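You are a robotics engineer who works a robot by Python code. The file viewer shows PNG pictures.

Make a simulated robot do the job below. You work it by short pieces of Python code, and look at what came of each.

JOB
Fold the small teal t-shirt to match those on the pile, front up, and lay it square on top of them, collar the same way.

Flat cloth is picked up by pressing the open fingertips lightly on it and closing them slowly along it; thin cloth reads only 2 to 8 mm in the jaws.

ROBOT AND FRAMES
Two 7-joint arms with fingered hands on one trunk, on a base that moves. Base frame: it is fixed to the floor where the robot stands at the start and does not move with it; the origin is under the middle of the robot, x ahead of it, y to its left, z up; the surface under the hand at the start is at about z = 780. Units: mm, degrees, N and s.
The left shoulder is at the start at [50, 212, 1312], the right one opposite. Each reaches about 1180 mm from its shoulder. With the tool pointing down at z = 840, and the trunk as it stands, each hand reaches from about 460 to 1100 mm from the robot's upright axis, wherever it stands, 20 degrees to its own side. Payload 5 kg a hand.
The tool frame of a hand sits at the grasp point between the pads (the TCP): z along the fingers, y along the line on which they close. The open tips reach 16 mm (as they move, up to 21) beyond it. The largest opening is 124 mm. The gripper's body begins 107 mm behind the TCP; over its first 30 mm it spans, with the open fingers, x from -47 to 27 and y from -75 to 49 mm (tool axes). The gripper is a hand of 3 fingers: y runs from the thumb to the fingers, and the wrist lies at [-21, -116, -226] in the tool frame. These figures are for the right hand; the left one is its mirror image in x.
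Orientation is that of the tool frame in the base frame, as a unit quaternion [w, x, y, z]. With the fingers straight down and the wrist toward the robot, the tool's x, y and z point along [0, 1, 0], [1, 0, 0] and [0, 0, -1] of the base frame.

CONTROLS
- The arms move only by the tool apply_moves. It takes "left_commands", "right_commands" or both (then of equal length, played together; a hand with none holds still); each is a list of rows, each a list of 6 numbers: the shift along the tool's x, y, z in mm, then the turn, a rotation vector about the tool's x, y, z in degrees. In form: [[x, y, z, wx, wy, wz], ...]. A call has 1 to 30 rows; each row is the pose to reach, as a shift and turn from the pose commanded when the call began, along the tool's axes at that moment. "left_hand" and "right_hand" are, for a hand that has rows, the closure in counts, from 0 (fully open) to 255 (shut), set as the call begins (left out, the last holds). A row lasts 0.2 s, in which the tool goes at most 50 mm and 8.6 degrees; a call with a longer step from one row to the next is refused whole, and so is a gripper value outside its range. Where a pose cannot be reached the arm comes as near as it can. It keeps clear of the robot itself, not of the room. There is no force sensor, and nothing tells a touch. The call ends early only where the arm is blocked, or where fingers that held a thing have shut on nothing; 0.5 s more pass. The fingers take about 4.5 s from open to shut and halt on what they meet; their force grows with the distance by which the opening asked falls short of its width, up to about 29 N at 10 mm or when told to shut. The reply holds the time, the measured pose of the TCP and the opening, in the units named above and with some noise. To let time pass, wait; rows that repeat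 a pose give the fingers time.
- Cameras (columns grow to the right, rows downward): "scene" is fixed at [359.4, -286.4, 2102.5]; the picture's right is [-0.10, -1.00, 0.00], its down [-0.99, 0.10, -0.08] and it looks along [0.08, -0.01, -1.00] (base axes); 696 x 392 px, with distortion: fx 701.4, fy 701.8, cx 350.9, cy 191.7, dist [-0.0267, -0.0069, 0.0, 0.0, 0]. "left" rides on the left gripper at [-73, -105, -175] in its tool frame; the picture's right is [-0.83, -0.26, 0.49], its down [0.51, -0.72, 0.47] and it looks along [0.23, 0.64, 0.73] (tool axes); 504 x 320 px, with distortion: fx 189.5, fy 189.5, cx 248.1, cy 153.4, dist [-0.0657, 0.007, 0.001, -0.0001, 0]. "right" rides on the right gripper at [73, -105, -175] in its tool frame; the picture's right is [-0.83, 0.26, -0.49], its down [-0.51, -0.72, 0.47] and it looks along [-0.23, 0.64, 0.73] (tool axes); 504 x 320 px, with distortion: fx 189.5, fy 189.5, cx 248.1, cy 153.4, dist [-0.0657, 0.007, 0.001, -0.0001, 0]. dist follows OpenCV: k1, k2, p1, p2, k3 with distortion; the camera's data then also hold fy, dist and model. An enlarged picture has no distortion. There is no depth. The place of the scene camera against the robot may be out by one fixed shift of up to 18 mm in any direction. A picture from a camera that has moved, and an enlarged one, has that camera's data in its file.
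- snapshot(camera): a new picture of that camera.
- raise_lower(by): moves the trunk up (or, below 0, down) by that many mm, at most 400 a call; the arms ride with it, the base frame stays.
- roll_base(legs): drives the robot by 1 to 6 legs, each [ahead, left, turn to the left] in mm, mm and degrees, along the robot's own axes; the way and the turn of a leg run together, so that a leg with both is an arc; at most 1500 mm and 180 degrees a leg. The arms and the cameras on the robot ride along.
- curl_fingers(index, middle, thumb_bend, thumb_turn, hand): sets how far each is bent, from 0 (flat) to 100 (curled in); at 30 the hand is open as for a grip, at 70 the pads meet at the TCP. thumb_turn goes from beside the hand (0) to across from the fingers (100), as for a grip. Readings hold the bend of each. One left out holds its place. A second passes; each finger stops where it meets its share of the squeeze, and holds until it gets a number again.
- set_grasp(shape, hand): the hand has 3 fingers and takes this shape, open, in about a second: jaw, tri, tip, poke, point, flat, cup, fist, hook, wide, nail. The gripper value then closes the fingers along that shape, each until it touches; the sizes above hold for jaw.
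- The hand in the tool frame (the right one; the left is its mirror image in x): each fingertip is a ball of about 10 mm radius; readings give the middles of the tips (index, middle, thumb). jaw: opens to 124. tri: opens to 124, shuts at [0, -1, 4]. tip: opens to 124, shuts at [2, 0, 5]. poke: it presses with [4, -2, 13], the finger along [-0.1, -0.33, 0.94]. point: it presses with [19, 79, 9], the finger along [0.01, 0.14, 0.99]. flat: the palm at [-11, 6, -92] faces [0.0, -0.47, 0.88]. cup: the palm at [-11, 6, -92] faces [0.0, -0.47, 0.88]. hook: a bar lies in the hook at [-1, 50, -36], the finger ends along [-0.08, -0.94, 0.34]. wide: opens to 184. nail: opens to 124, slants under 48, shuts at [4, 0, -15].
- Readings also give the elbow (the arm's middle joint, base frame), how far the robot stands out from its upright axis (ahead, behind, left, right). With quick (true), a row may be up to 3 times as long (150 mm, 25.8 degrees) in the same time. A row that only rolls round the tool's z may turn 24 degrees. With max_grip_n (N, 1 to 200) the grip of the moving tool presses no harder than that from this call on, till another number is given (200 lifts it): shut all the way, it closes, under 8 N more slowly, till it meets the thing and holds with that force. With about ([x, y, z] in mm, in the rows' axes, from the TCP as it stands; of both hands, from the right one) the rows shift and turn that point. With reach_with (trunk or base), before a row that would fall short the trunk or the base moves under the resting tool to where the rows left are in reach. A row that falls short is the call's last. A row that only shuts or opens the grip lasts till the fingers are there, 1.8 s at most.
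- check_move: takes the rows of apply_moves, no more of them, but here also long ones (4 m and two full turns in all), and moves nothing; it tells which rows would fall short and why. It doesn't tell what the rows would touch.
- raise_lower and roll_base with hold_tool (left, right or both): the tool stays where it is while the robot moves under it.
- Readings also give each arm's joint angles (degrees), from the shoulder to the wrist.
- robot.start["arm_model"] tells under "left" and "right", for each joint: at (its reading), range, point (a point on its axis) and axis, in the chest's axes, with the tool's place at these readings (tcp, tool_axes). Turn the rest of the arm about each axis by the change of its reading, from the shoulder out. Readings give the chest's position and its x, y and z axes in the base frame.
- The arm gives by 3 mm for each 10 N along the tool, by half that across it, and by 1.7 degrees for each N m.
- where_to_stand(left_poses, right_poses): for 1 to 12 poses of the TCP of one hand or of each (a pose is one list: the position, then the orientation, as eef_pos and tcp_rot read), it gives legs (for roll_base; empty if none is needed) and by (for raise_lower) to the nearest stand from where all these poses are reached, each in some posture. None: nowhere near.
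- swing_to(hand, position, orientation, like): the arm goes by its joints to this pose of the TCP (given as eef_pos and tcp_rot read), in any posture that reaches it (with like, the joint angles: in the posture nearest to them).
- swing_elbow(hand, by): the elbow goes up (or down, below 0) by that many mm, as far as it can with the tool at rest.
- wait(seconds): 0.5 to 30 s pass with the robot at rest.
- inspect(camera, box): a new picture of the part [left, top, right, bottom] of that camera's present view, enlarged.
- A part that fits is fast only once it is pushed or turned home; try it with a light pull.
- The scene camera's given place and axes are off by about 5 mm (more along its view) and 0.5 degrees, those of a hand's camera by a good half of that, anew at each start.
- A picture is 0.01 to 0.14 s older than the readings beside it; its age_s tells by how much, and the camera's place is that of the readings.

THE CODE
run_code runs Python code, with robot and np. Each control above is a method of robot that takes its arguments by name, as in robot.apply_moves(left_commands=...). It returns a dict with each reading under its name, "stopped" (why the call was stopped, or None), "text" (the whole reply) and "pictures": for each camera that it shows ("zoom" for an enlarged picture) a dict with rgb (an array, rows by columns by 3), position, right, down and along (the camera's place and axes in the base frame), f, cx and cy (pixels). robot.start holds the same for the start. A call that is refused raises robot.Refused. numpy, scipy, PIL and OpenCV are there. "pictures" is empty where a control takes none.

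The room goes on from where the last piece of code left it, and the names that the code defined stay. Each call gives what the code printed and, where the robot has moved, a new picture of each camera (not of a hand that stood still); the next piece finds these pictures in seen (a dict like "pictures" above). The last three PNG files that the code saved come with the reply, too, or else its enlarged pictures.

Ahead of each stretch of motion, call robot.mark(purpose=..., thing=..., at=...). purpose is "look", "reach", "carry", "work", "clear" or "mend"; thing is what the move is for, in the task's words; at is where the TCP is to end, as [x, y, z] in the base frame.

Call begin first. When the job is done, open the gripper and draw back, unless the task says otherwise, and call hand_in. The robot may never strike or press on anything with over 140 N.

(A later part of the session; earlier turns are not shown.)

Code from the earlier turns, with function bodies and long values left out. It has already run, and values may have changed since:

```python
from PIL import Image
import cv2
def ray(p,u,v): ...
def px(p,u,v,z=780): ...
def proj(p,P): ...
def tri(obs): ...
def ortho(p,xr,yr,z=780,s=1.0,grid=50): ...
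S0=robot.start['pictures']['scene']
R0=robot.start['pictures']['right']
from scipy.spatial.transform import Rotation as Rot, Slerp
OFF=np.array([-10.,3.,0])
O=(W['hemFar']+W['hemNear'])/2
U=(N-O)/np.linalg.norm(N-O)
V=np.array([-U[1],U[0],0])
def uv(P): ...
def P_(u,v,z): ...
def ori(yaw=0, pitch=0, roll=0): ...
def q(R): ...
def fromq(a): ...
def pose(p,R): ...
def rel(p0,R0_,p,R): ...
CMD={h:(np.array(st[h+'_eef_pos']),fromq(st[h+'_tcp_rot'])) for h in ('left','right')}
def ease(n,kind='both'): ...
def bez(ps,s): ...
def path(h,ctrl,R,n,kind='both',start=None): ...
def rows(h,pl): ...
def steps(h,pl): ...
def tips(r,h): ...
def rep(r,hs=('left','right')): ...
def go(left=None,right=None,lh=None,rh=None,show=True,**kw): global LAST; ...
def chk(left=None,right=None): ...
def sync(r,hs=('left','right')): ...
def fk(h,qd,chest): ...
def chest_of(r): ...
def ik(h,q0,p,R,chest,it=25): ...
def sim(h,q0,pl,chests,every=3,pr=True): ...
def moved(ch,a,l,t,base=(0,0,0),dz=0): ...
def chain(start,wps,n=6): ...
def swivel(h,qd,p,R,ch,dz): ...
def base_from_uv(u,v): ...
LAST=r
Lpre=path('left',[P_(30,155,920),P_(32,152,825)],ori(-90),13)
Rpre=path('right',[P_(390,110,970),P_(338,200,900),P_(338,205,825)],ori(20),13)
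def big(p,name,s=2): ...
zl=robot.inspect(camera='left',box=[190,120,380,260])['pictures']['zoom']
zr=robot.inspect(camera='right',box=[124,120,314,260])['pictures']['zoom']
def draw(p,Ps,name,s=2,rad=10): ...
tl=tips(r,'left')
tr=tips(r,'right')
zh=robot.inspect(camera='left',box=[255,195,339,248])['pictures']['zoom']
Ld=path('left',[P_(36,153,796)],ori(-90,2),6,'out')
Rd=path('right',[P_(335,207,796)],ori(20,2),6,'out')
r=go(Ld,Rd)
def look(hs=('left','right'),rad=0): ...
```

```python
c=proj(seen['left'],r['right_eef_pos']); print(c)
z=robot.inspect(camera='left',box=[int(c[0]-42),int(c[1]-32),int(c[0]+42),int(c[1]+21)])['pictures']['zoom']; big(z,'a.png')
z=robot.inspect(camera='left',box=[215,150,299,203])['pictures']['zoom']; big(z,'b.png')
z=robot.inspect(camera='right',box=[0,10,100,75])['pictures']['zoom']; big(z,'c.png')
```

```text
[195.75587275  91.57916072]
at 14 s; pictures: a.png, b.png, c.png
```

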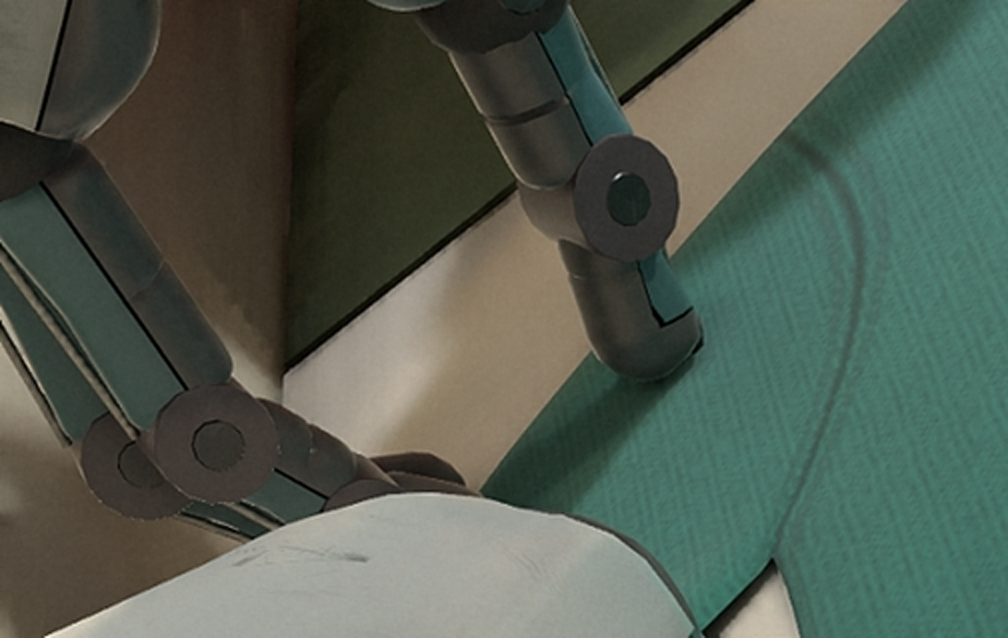

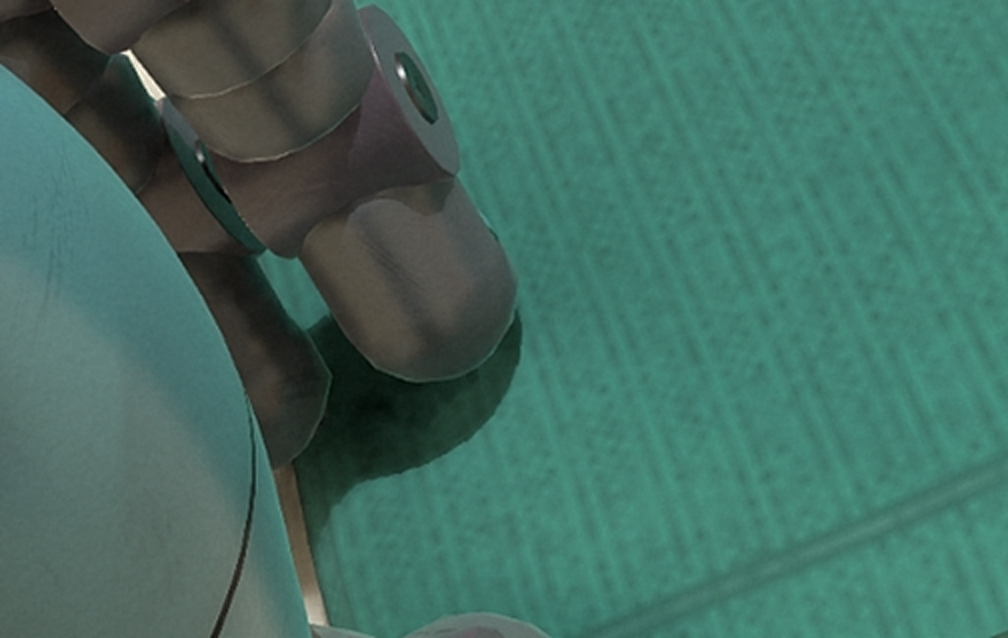

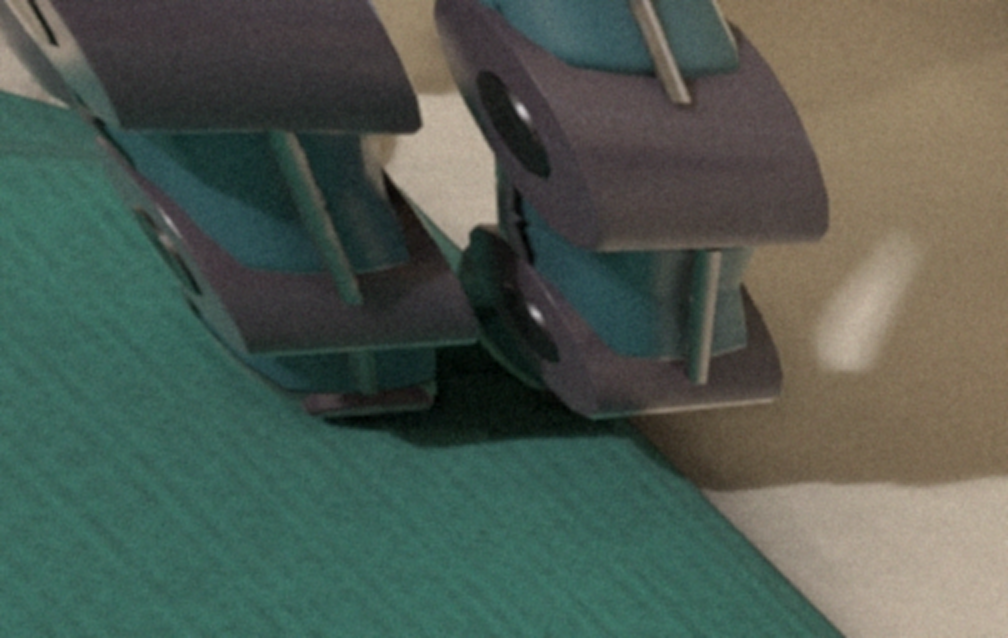

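```python
def hold(pl,n): return pl+[pl[-1]]*n
def yh(R): y=R.apply([0,1,0]); y[2]=0; return y/np.linalg.norm(y)
pL=CMD['left'][0]+12*yh(CMD['left'][1]); pL[2]=796.5
pR=CMD['right'][0]-14*yh(CMD['right'][1]); pR[2]=796
robot.mark(purpose='reach',thing='pinch the far hem corner and far sleeve of the teal t-shirt',at=[float(a) for a in pR])
r=go(hold(path('left',[pL],ori(-90,1),5,'lin'),3),hold(path('right',[pR],ori(20,0),5,'lin'),3),lh=255,rh=255)
Z=look()
c=proj(r['pictures']['left'],r['right_eef_pos']); 
z=robot.inspect(camera='left',box=[int(c[0]-42),int(c[1]-32),int(c[0]+42),int(c[1]+21)])['pictures']['zoom']; big(z,'a.png')
```

```text
t 16.0 stopped None
left pos [665.3  29.9 799.4] uv [ 48.3 153.4] err [ 0.4 -0.2  2.9] rot err [-0.3 -0.1  0.2] open 4.3 bend [68.0, 72.0, 70.0, 100.0]
   tips tool [[-10.0, 13.3, 4.4], [14.8, 2.8, 1.3], [-0.6, -4.8, -0.1]] uvz [[61.7, 143.4, 795.3], [51.0, 168.2, 798.2], [43.5, 152.8, 799.4]]
   joints [54.4, 29.4, -23.3, 74.0, 74.4, -89.6, -75.2] elbow [228.1, 159.0, 983.1]
right pos [ 746.5 -253.3  798. ] uv [340.  194.1] err [ 0.3 -0.2  2. ] rot err [-0.1 -0.1 -0.1] open 0.0 bend [70.0, 71.0, 70.0, 100.0]
   tips tool [[9.0, 3.7, 4.8], [-15.7, 4.8, 5.2], [-0.9, -9.9, 4.8]] uvz [[330.3, 194.5, 793.2], [353.2, 204.0, 792.8], [344.3, 185.1, 793.2]]
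   joints [57.6, 25.3, -48.6, 90.8, 28.4, -65.6, 25.8] elbow [362.1, -656.1, 976.0]
Traceback (most recent call last):
  File "code19", line 9, in <module>
    c=proj(r['pictures']['left'],r['right_eef_pos']);
           ~~~~~~~~~~~~~^^^^^^^^
KeyError: 'left'
at 17 s; pictures: scene, right, left, l.png, r.png
```

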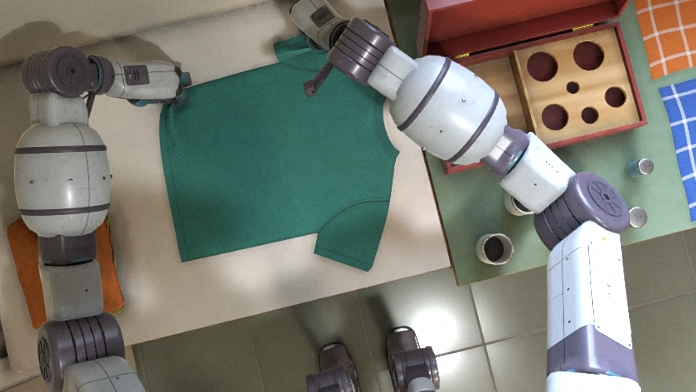

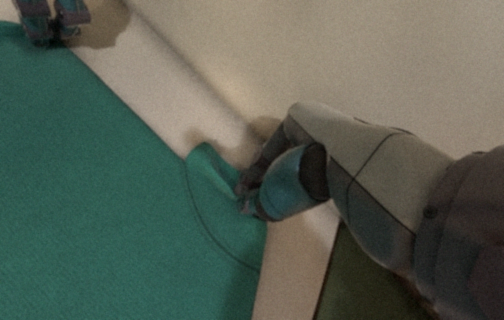

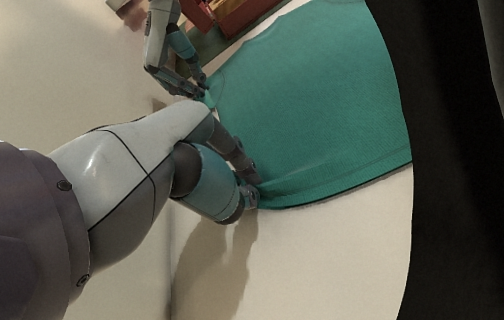

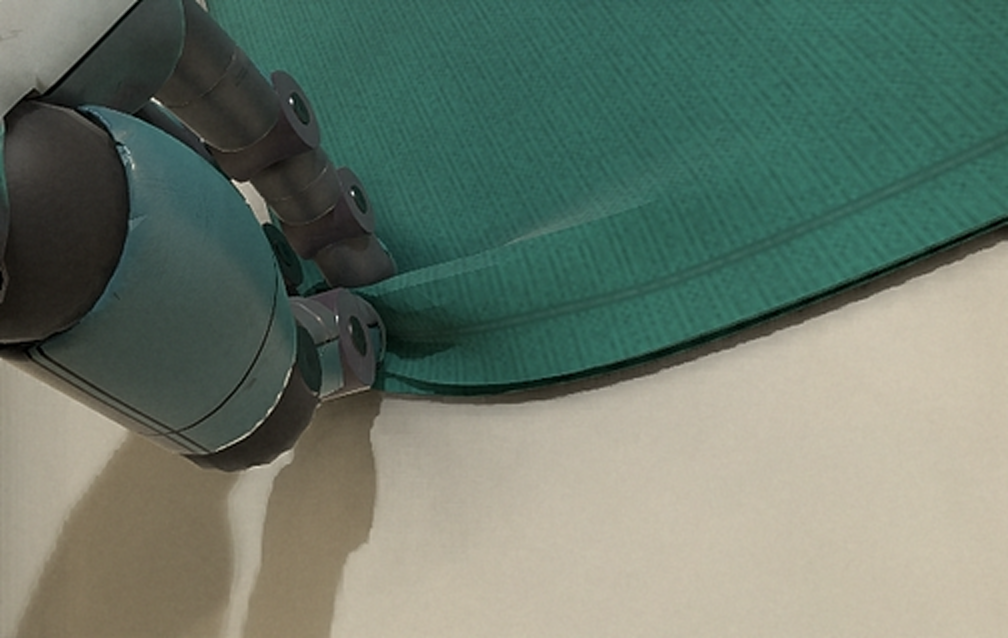

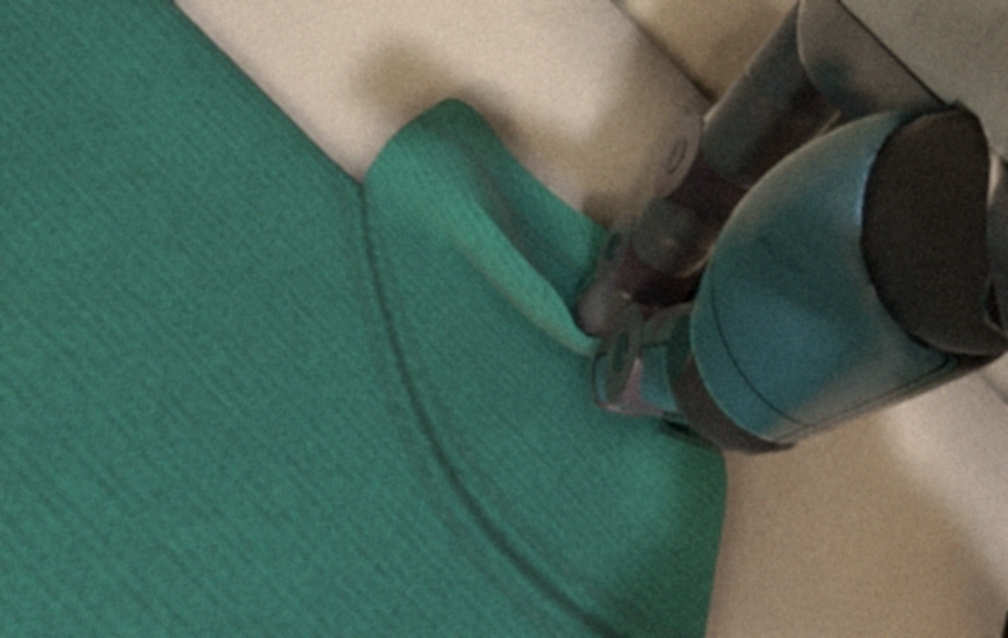

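```python
def arc(p0,p1,H,R0_,R1,ts,rs=None):
    sl=Slerp([0,1],Rot.concatenate([R0_,R1])); out=[]
    for t in ts:
        p=p0+(p1-p0)*(0.6*t+0.4*(1-np.cos(np.pi*t))/2); p=p.copy(); p[2]+=H*np.sin(np.pi*t)
        out.append((p,sl(min(1,t if rs is None else rs(t)))))
    return out
ts=np.arange(1,21)/20
aL=arc(CMD['left'][0],P_(50,37,806),40,CMD['left'][1],ori(-90,0,50),ts)
aR=arc(CMD['right'][0],P_(340,-12,810),78,CMD['right'][1],ori(0,30),ts)
ch=chest_of(r)
sim('left',r['left_joint angles'],aL,ch,5); sim('right',r['right_joint angles'],aR,ch,5)
chk(aL,aR)
robot.mark(purpose='work',thing='fold the far side and sleeve of the teal t-shirt inward',at=[float(a) for a in aR[-1][0]])
r=go(aL[:10],aR[:10])
Z=look()
```

```text
left 5 [ 46.  34. -19.  90.  72. -82. -75.] elbow uvz [-175. -321.] 965.0 wrist [-70. 101.] 1050.0 e0.000
left 10 [ 36.  37. -15. 103.  69. -73. -78.] elbow uvz [-200. -391.] 950.0 wrist [-69.  19.] 1054.0 e0.000
left 15 [ 24.  38. -10. 112.  66. -61. -84.] elbow uvz [-210. -469.] 936.0 wrist [-67. -59.] 1024.0 e0.000
left 20 [ 13.  37.  -7. 115.  64. -46. -97.] elbow uvz [-201. -542.] 924.0 wrist [ -66. -122.] 967.0 e0.000
right 5 [ 53.  29. -47. 106.  18. -70.  36.] elbow uvz [ 711. -277.] 964.0 wrist [394.  16.] 1063.0 e0.000
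right 10 [ 46.  31. -46. 118.   5. -73.  45.] elbow uvz [ 728. -326.] 943.0 wrist [386. -74.] 1069.0 e0.000
right 15 [ 36.  32. -48. 125. -13. -72.  54.] elbow uvz [ 734. -395.] 915.0 wrist [ 375. -160.] 1027.0 e0.000
right 20 [ 25.  31. -50. 124. -34. -66.  65.] elbow uvz [ 726. -470.] 892.0 wrist [ 361. -225.] 947.0 e0.000
L steps (np.float64(7.9), np.float64(2.5))
R steps (np.float64(14.7), np.float64(1.8))
every row is in reach
t 20.1 stopped None
left pos [608.3  20.9 841.1] uv [49.2 95.7] err [ 0.7 -0.1 -0.1] rot err [-0.2  0.1  0.3] open 0.0 bend [69.0, 72.0, 73.0, 100.0]
   tips tool [[-11.7, 10.4, 4.2], [15.6, 3.4, 2.3], [0.8, -0.4, -0.3]] uvz [[59.7, 86.9, 832.5], [52.5, 110.8, 845.6], [48.8, 96.3, 841.7]]
   joints [35.6, 37.2, -14.6, 103.7, 69.4, -72.6, -77.2] elbow [91.9, 200.9, 949.1]
right pos [ 645.  -267.8  880.6] uv [340.2  91.6] err [ 0.7 -0.2 -0.4] rot err [-0.1 -0.1  0.1] open 0.0 bend [70.0, 71.0, 70.0, 100.0]
   tips tool [[9.0, 3.7, 4.8], [-15.7, 4.8, 5.2], [-0.6, -8.9, 4.1]] uvz [[330.6, 94.8, 876.7], [354.7, 100.2, 877.2], [342.2, 84.3, 874.3]]
   joints [45.8, 30.8, -46.1, 118.7, 5.0, -73.6, 44.8] elbow [285.9, -710.0, 941.1]
at 20 s; pictures: scene, right, left, l.png, r.png
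```

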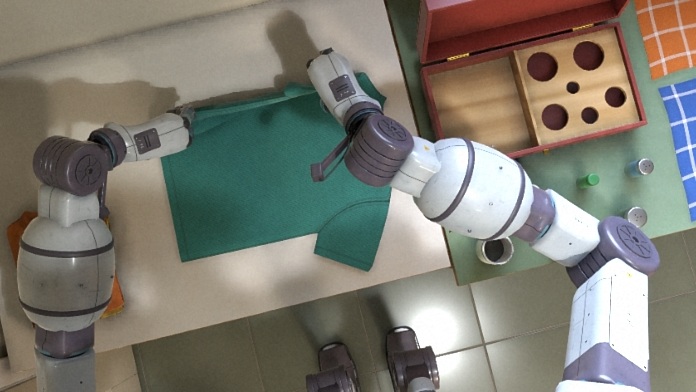

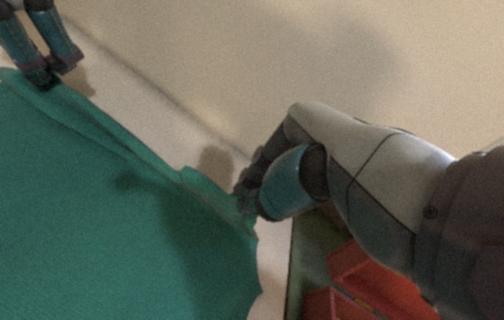

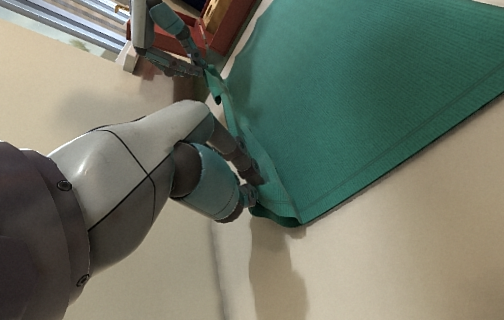

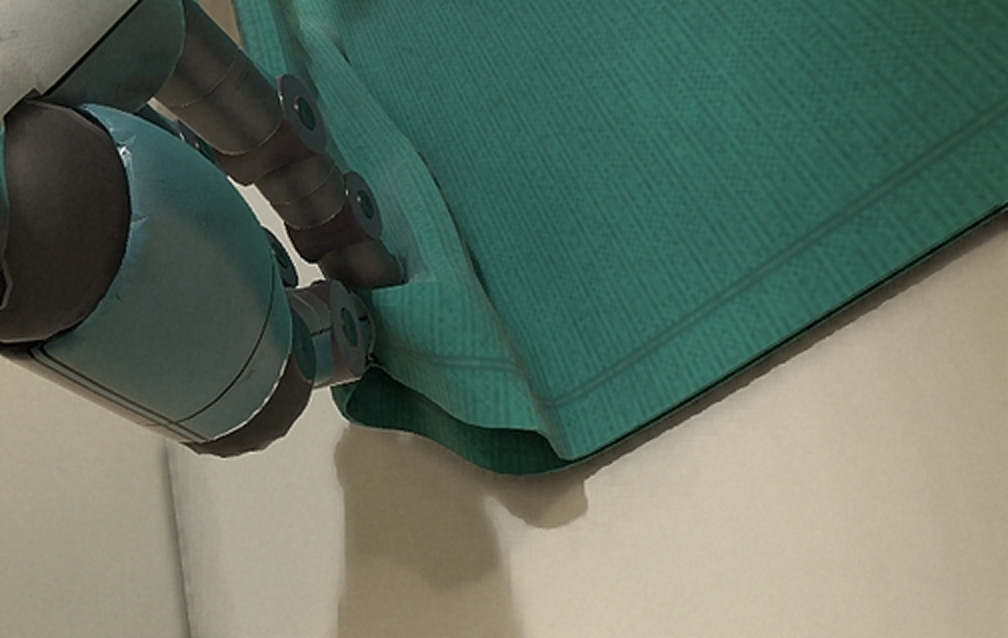

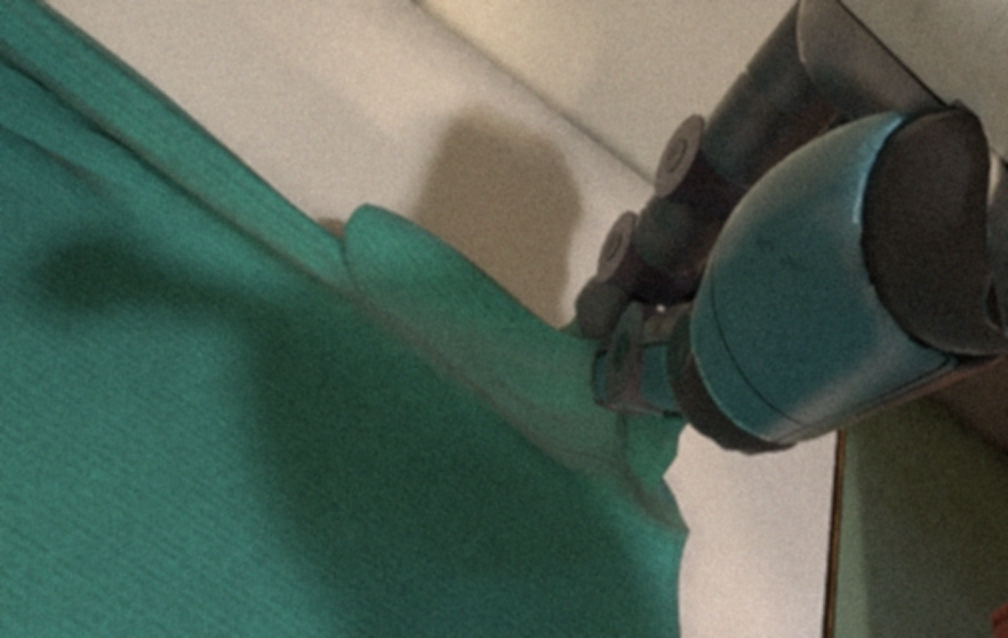

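```python
OBS=[(px(S0,495,249,850)+OFF,36),(px(S0,524,199,850)+OFF,36),(px(S0,570,233,845)+OFF,26),(px(S0,593,180,880)+OFF,14),(px(S0,637,217,850)+OFF,20),(px(S0,645,167,850)+OFF,16)]
print([uv(o).round(0) for o,_ in OBS])
PROF=[(0,60),(0.15,50),(0.3,68),(0.4,76),(0.5,76),(0.6,68),(0.75,45),(0.87,55),(1,70)]
PILE=(-295,-105,-225,15,825)
def clear(P):
    w,e=P[5],P[3]; best=[1e9,1e9,1e9]
    for f,rad in PROF:
        c=w+(e-w)*f
        for o,ro in OBS:
            dh=max(0,np.linalg.norm((c-o)[:2])-ro); dv=max(0,c[2]-o[2]); best[0]=min(best[0],np.hypot(dh,dv)-rad)
        a=uv(c)
        best[1]=min(best[1],a[0]+378-rad)
        du=max(0,PILE[0]-a[0],a[0]-PILE[1]); dv_=max(0,PILE[2]-a[1],a[1]-PILE[3])
        best[2]=min(best[2],np.linalg.norm([du,dv_,max(0,c[2]-PILE[4])])-rad, np.hypot(max(0,-285-a[1]),c[2]-785)-rad)
    return np.array(best)
def test(h,pl,r_=None,q0=None,ch=None):
    r_=r_ or LAST; ch=ch or chest_of(r_)
    qd,out=sim(h,r_[h+'_joint angles'] if q0 is None else q0,pl,ch,pr=False)
    C=np.array([clear(P) for _,P in out]); Q=np.array([a for a,_ in out])
    err=max(np.linalg.norm(fk(h,qq,ch)[0]-p) for qq,(p,R) in zip(Q,pl))
    print(h,'clear jars/wall/pile+table',C.min(0).round(0),'at',C.argmin(0),'elbow',Q[:,3].min().round(),Q[:,3].max().round(),'j6',Q[:,5].min().round(),'j7',Q[:,6].min().round(),Q[:,6].max().round(),'err',round(err,1),'end',qd.round(0))
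    return qd
test('right',aR[10:]); test('left',aL[10:])
def reorient(pl,R0_,R1):
    sl=Slerp([0,1],Rot.concatenate([R0_,R1])); return [(p,sl((i+1)/len(pl))) for i,(p,R) in enumerate(pl)]
for y_,p_ in [(0,15),(10,20),(-10,20),(20,20)]:
    print(y_,p_); test('right',reorient(aR[10:],CMD['right'][1],ori(y_,p_)))
```

```text
[array([ 563., -268.]), array([ 636., -194.]), array([ 702., -273.]), array([ 755., -191.]), array([ 825., -274.]), array([ 864., -190.])]
right clear jars/wall/pile+table [  7. 679.  69.] at [9 9 9] elbow 121.0 126.0 j6 -74.0 j7 47.0 65.0 err 0.0 end [ 25.  31. -50. 124. -34. -66.  65.]
left clear jars/wall/pile+table [561.  97.  63.] at [9 4 9] elbow 106.0 115.0 j6 -70.0 j7 -97.0 -78.0 err 0.0 end [ 13.  37.  -7. 115.  64. -46. -97.]
0 15
right clear jars/wall/pile+table [ 23. 679.  87.] at [9 9 2] elbow 120.0 126.0 j6 -79.0 j7 46.0 57.0 err 0.3 end [ 32.  30. -49. 125. -13. -78.  57.]
10 20
right clear jars/wall/pile+table [ 23. 705.  90.] at [9 0 9] elbow 121.0 126.0 j6 -74.0 j7 46.0 54.0 err 0.3 end [ 30.  35. -49. 125. -12. -65.  54.]
-10 20
right clear jars/wall/pile+table [ 12. 647.  74.] at [9 9 9] elbow 120.0 125.0 j6 -83.0 j7 47.0 64.0 err 0.0 end [ 30.  26. -51. 123. -27. -83.  64.]
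20 20
right clear jars/wall/pile+table [ 35. 708.  93.] at [0 0 0] elbow 121.0 126.0 j6 -73.0 j7 45.0 47.0 err 0.3 end [ 32.  39. -49. 125.  -4. -56.  47.]
at 20 s; pictures: none, as the robot has not moved
```

```python
ch=chest_of(r)
q1=swivel('right',r['right_joint angles'],*CMD['right'],ch,130); print(q1.round(0),uv(fk('right',q1,ch)[2][3]))
test('right',aR[10:],q0=q1)
r=robot.swing_elbow(hand='right',by=130); LAST=r; rep(r)
```

```text
[ 70.  42. -75. 119.  10. -71.  69.] [ 797.9981885 -237.4967215]
right clear jars/wall/pile+table [ 39. 679. 102.] at [9 9 9] elbow 121.0 126.0 j6 -80.0 j7 71.0 88.0 err 0.0 end [ 53.  41. -82. 124. -29. -80.  88.]
t 22.3 stopped None
left pos [607.6  20.6 841.2] uv [49.4 94.9] err [-0.  -0.4 -0. ] rot err [-0.3  0.2  0.2] open 0.0 bend [69.0, 72.0, 73.0, 100.0]
   tips tool [[-11.7, 10.4, 4.2], [15.6, 3.4, 2.3], [0.8, -0.4, -0.3]] uvz [[59.9, 86.1, 832.6], [52.7, 110.1, 845.7], [49.0, 95.5, 841.8]]
   joints [35.5, 37.2, -14.7, 103.5, 69.4, -72.6, -77.3] elbow [92.2, 200.1, 950.0]
right pos [ 644.2 -267.8  880.6] uv [340.1  90.8] err [-0.1 -0.2 -0.4] rot err [-0.2 -0.   0. ] open 0.0 bend [70.0, 71.0, 70.0, 100.0]
   tips tool [[9.0, 3.7, 4.8], [-15.7, 4.8, 5.2], [-0.6, -8.9, 4.1]] uvz [[330.5, 94.0, 876.7], [354.6, 99.4, 877.2], [342.1, 83.5, 874.4]]
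   joints [69.0, 41.6, -74.9, 118.5, 9.6, -70.4, 68.9] elbow [380.7, -766.1, 1071.0]
at 22 s; pictures: scene
```

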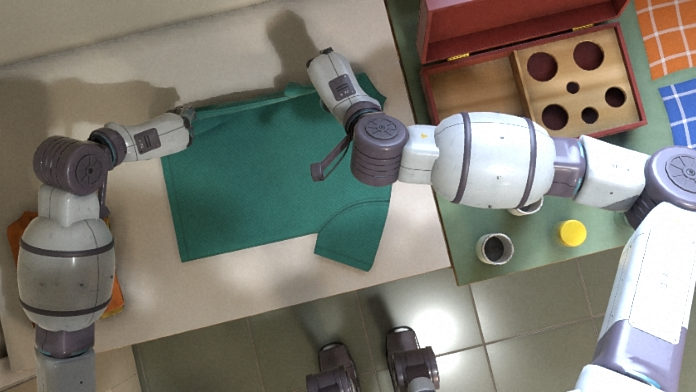

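```python
aR2=reorient(aR[10:],CMD['right'][1],ori(-5,25)); test('right',aR2)
robot.mark(purpose='work',thing='fold the far side and sleeve of the teal t-shirt inward',at=[float(a) for a in aR2[-1][0]])
r=go(aL[10:],aR2)
Z=look()
def ortho_uv(p,ur,vr,z=785,s=2.0,grid=20,off=None):
    off=np.zeros(3) if off is None else off
    us=np.arange(ur[0],ur[1],1/s); vs=np.arange(vr[1],vr[0],-1/s)
    Uu,Vv=np.meshgrid(us,vs)
    P=O[None,None]+Uu[...,None]*U+Vv[...,None]*V-off; P[...,2]=z
    m=proj(p,P).astype(np.float32)
    im=cv2.remap(np.ascontiguousarray(p['rgb']),m[...,0],m[...,1],cv2.INTER_CUBIC); ov=im.copy()
    for u in range(int(np.ceil(ur[0]/grid))*grid,int(ur[1]),grid):
        c=int(round((u-ur[0])*s)); cv2.line(ov,(c,0),(c,im.shape[0]),(255,255,255),1)
    for v in range(int(np.ceil(vr[0]/grid))*grid,int(vr[1]),grid):
        c=int(round((vr[1]-v)*s)); cv2.line(ov,(0,c),(im.shape[1],c),(255,255,255),1)
    im=cv2.addWeighted(im,0.82,ov,0.18,0)
    for u in range(int(np.ceil(ur[0]/grid))*grid,int(ur[1]),grid):
        if u%(2*grid)==0: cv2.putText(im,str(u),(int((u-ur[0])*s)+1,12),0,0.42,(255,0,0),1)
    for v in range(int(np.ceil(vr[0]/grid))*grid,int(vr[1]),grid):
        if v%(2*grid)==0: cv2.putText(im,str(v),(1,int((vr[1]-v)*s)-2),0,0.42,(255,0,0),1)
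    return im
def top(ur=(-40,480),vr=(-280,180),z=785,s=2.0,name='t.png'):
    c=proj(S0,np.array([P_(u,v,z)-OFF for u in ur for v in vr])); 
    b=[max(0,int(c[:,0].min())),max(0,int(c[:,1].min())),min(696,int(c[:,0].max())+1),min(392,int(c[:,1].max())+1)]
    zz=robot.inspect(camera='scene',box=b)['pictures']['zoom']
    Image.fromarray(ortho_uv(zz,ur,vr,z,s,off=OFF)).save(name); return zz
T=top()
```

```text
right clear jars/wall/pile+table [ 49. 662. 114.] at [9 9 9] elbow 120.0 125.0 j6 -86.0 j7 71.0 87.0 err 0.0 end [ 54.  39. -81. 124. -22. -86.  87.]
t 24.8 stopped None
left pos [550.1  11.7 807.4] uv [50.1 36.8] err [-0.2 -0.2  1.4] rot err [-0.2 -0.1  0.1] open 0.0 bend [69.0, 72.0, 74.0, 100.0]
   tips tool [[-11.7, 10.4, 4.2], [15.6, 3.4, 2.3], [0.8, -0.4, -0.3]] uvz [[60.6, 32.5, 795.8], [53.5, 48.5, 817.9], [49.7, 37.0, 808.2]]
   joints [12.8, 36.7, -6.9, 115.4, 64.3, -46.4, -96.6] elbow [-58.0, 179.9, 923.0]
right pos [ 542.8 -282.1  810.4] uv [340.  -11.6] err [0.4 0.  0.4] rot err [ 0.  -0.1  0.1] open 0.0 bend [70.0, 71.0, 70.0, 100.0]
   tips tool [[9.0, 3.7, 4.8], [-15.7, 4.8, 5.2], [-0.6, -8.9, 4.1]] uvz [[331.5, -5.5, 807.6], [356.2, -6.4, 807.7], [340.1, -18.0, 802.9]]
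   joints [54.5, 38.8, -81.1, 123.9, -22.0, -86.5, 87.7] elbow [313.0, -756.0, 990.1]
at 25 s; pictures: scene, right, left, l.png, r.png, t.png
```

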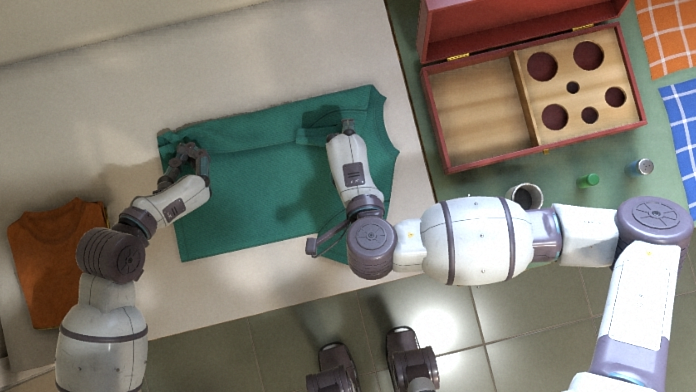

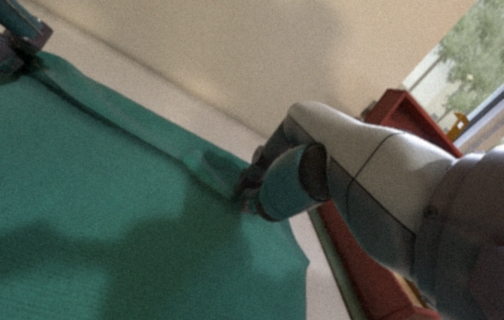

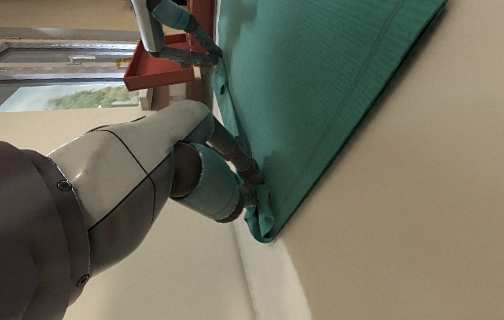

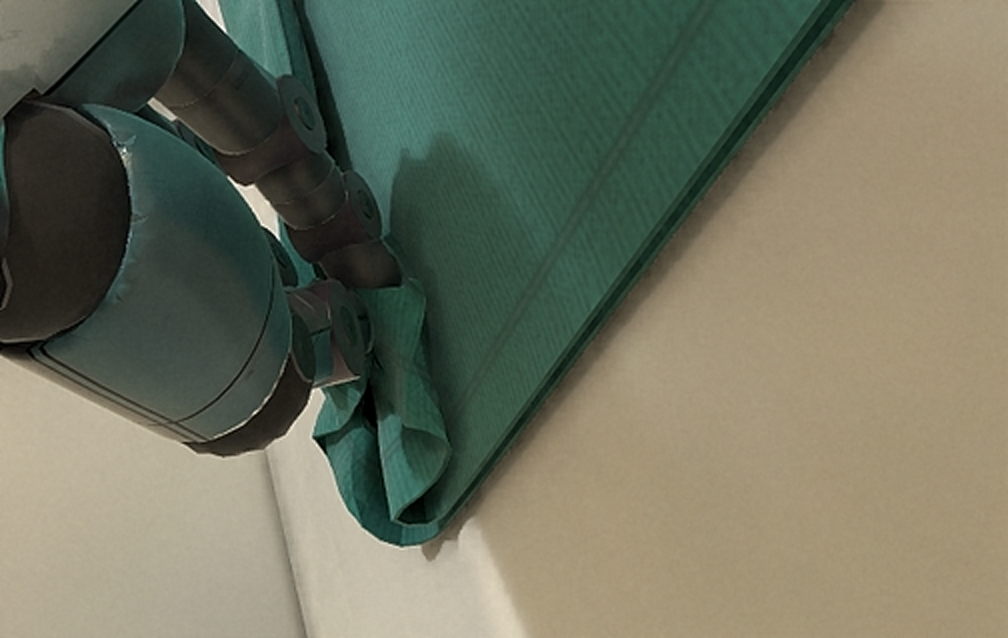

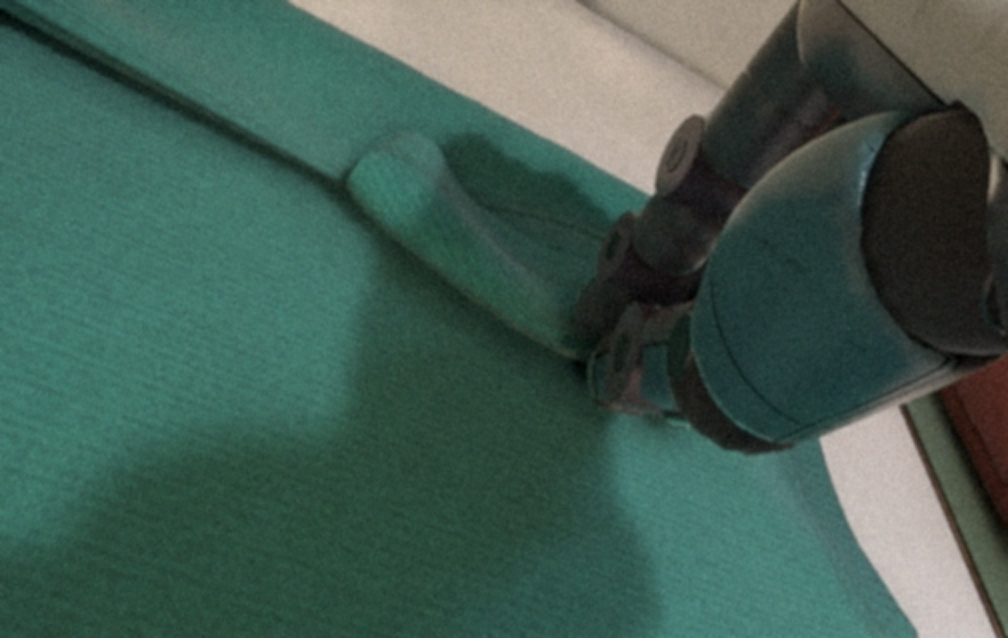

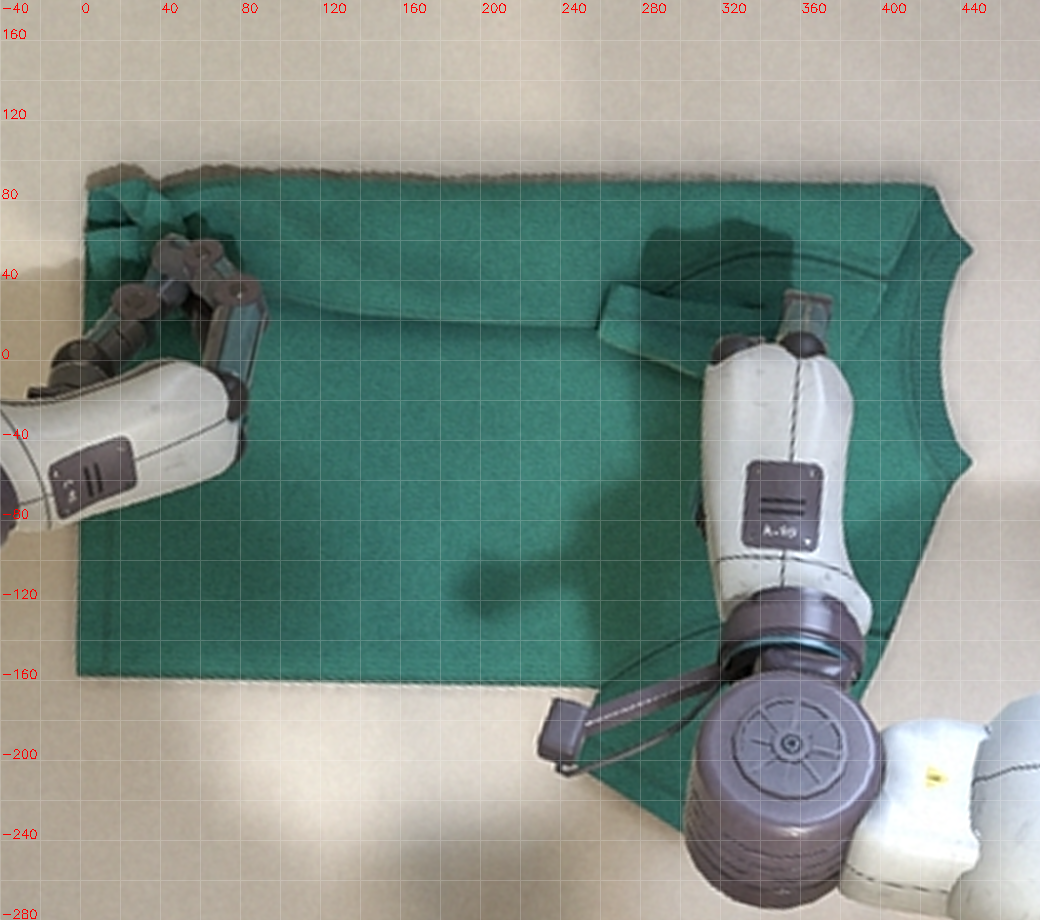

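```python
Lr=path('left',[P_(36,37,812)],CMD['left'][1],5,'lin')
Rr=path('right',[P_(340,-30,810)],CMD['right'][1],5,'lin')
Lr+=path('left',[P_(34,0,814),P_(34,-50,860)],ori(-90,0,38),8,'out',start=Lr[-1])
Rr+=path('right',[P_(338,-90,808),P_(338,-120,855)],ori(0,15),8,'out',start=Rr[-1])
test('left',Lr);test('right',Rr);chk(Lr,Rr)
robot.mark(purpose='clear',thing='far side of the teal t-shirt',at=[float(a) for a in Rr[-1][0]])
r=go(Lr,Rr,lh=180,rh=180)
Z=look(); T=top()
```

```text
left clear jars/wall/pile+table [563.  56.  64.] at [ 0 12  0] elbow 115.0 128.0 j6 -58.0 j7 -97.0 -81.0 err 0.2 end [  7.  44.  -0. 128.  66. -58. -81.]
right clear jars/wall/pile+table [ 48. 662. 113.] at [4 1 4] elbow 124.0 139.0 j6 -95.0 j7 82.0 88.0 err 0.2 end [ 53.  42. -81. 139. -12. -95.  82.]
L steps (np.float64(15.0), np.float64(2.1))
R steps (np.float64(20.0), np.float64(1.9))
every row is in reach
t 27.9 stopped None
left pos [461.8  15.5 860.1] uv [ 34.  -50.1] err [-0.1 -0.   0.1] rot err [ 0.1 -0.   0.1] open 37.4 bend [58.0, 58.0, 58.0, 100.0]
   tips tool [[-8.8, 27.8, 5.3], [14.4, 28.1, 5.2], [-0.5, -28.3, 2.6]] uvz [[61.8, -53.7, 850.5], [62.1, -35.5, 864.8], [5.7, -49.0, 857.8]]
   joints [6.6, 43.4, 0.0, 127.6, 66.0, -58.3, -80.6] elbow [-95.9, 222.1, 965.0]
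right pos [ 435.  -294.8  854.8] uv [ 337.5 -120.1] err [-0.2  0.5 -0.2] rot err [ 0.1 -0.3  0.1] open 36.7 bend [58.0, 58.0, 58.0, 100.0]
   tips tool [[8.5, 28.6, 5.6], [-15.2, 27.8, 5.5], [-0.2, -29.5, 3.5]] uvz [[328.9, -91.1, 857.0], [352.6, -91.8, 856.8], [337.8, -147.7, 843.6]]
   joints [52.8, 42.1, -80.9, 139.2, -13.0, -94.7, 81.8] elbow [298.1, -780.9, 997.0]
at 28 s; pictures: scene, right, left, l.png, r.png, t.png
```

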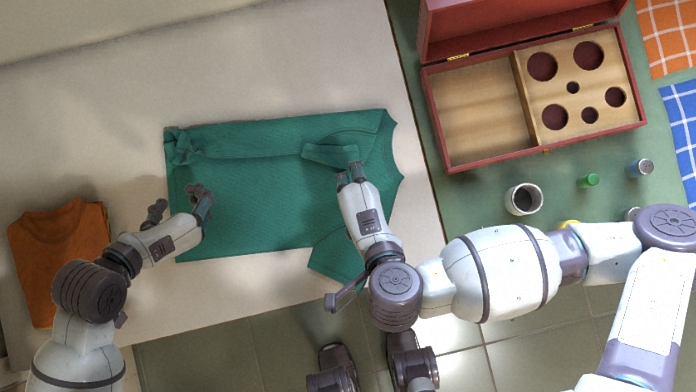

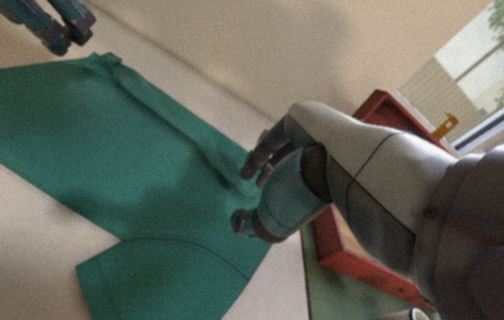

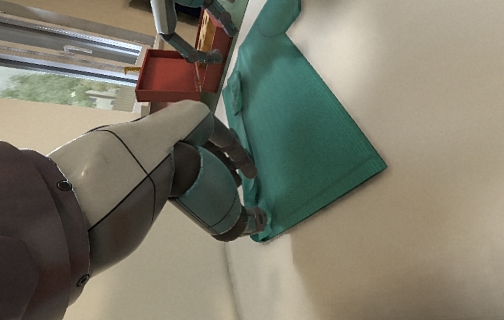

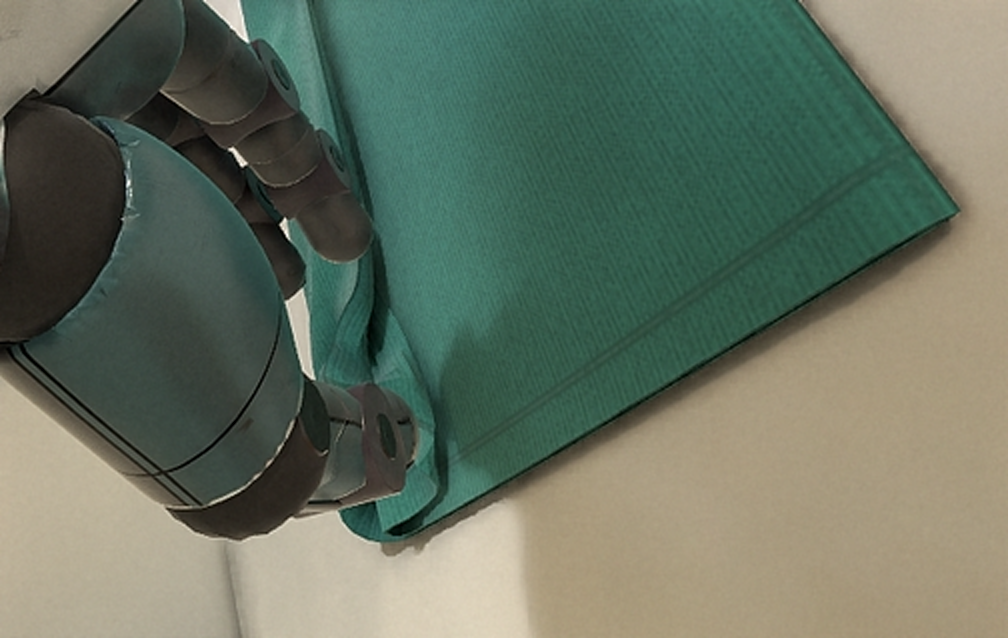

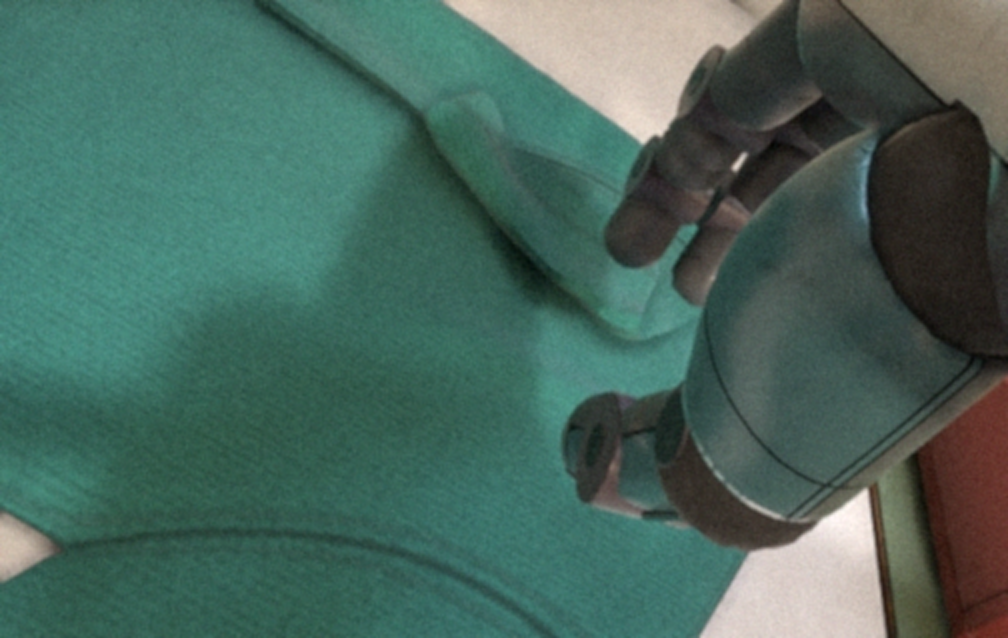

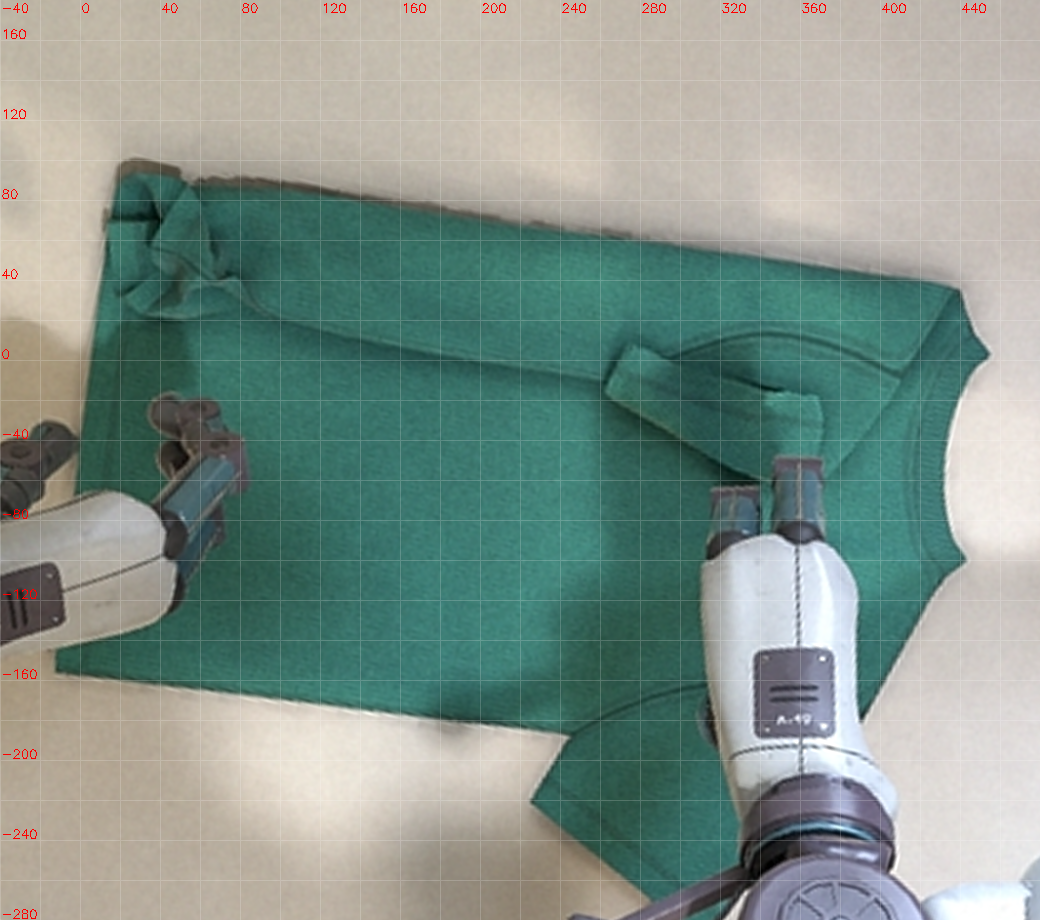

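```python
z=robot.inspect(camera='scene',box=[130,115,246,180])['pictures']['zoom']; big(z,'a.png',1.6)
z=robot.inspect(camera='scene',box=[290,105,406,180])['pictures']['zoom']; big(z,'b.png',1.6)
z=robot.inspect(camera='right',box=[65,35,149,88])['pictures']['zoom']; big(z,'c.png',2)
```

```text
at 28 s; pictures: a.png, b.png, c.png
```

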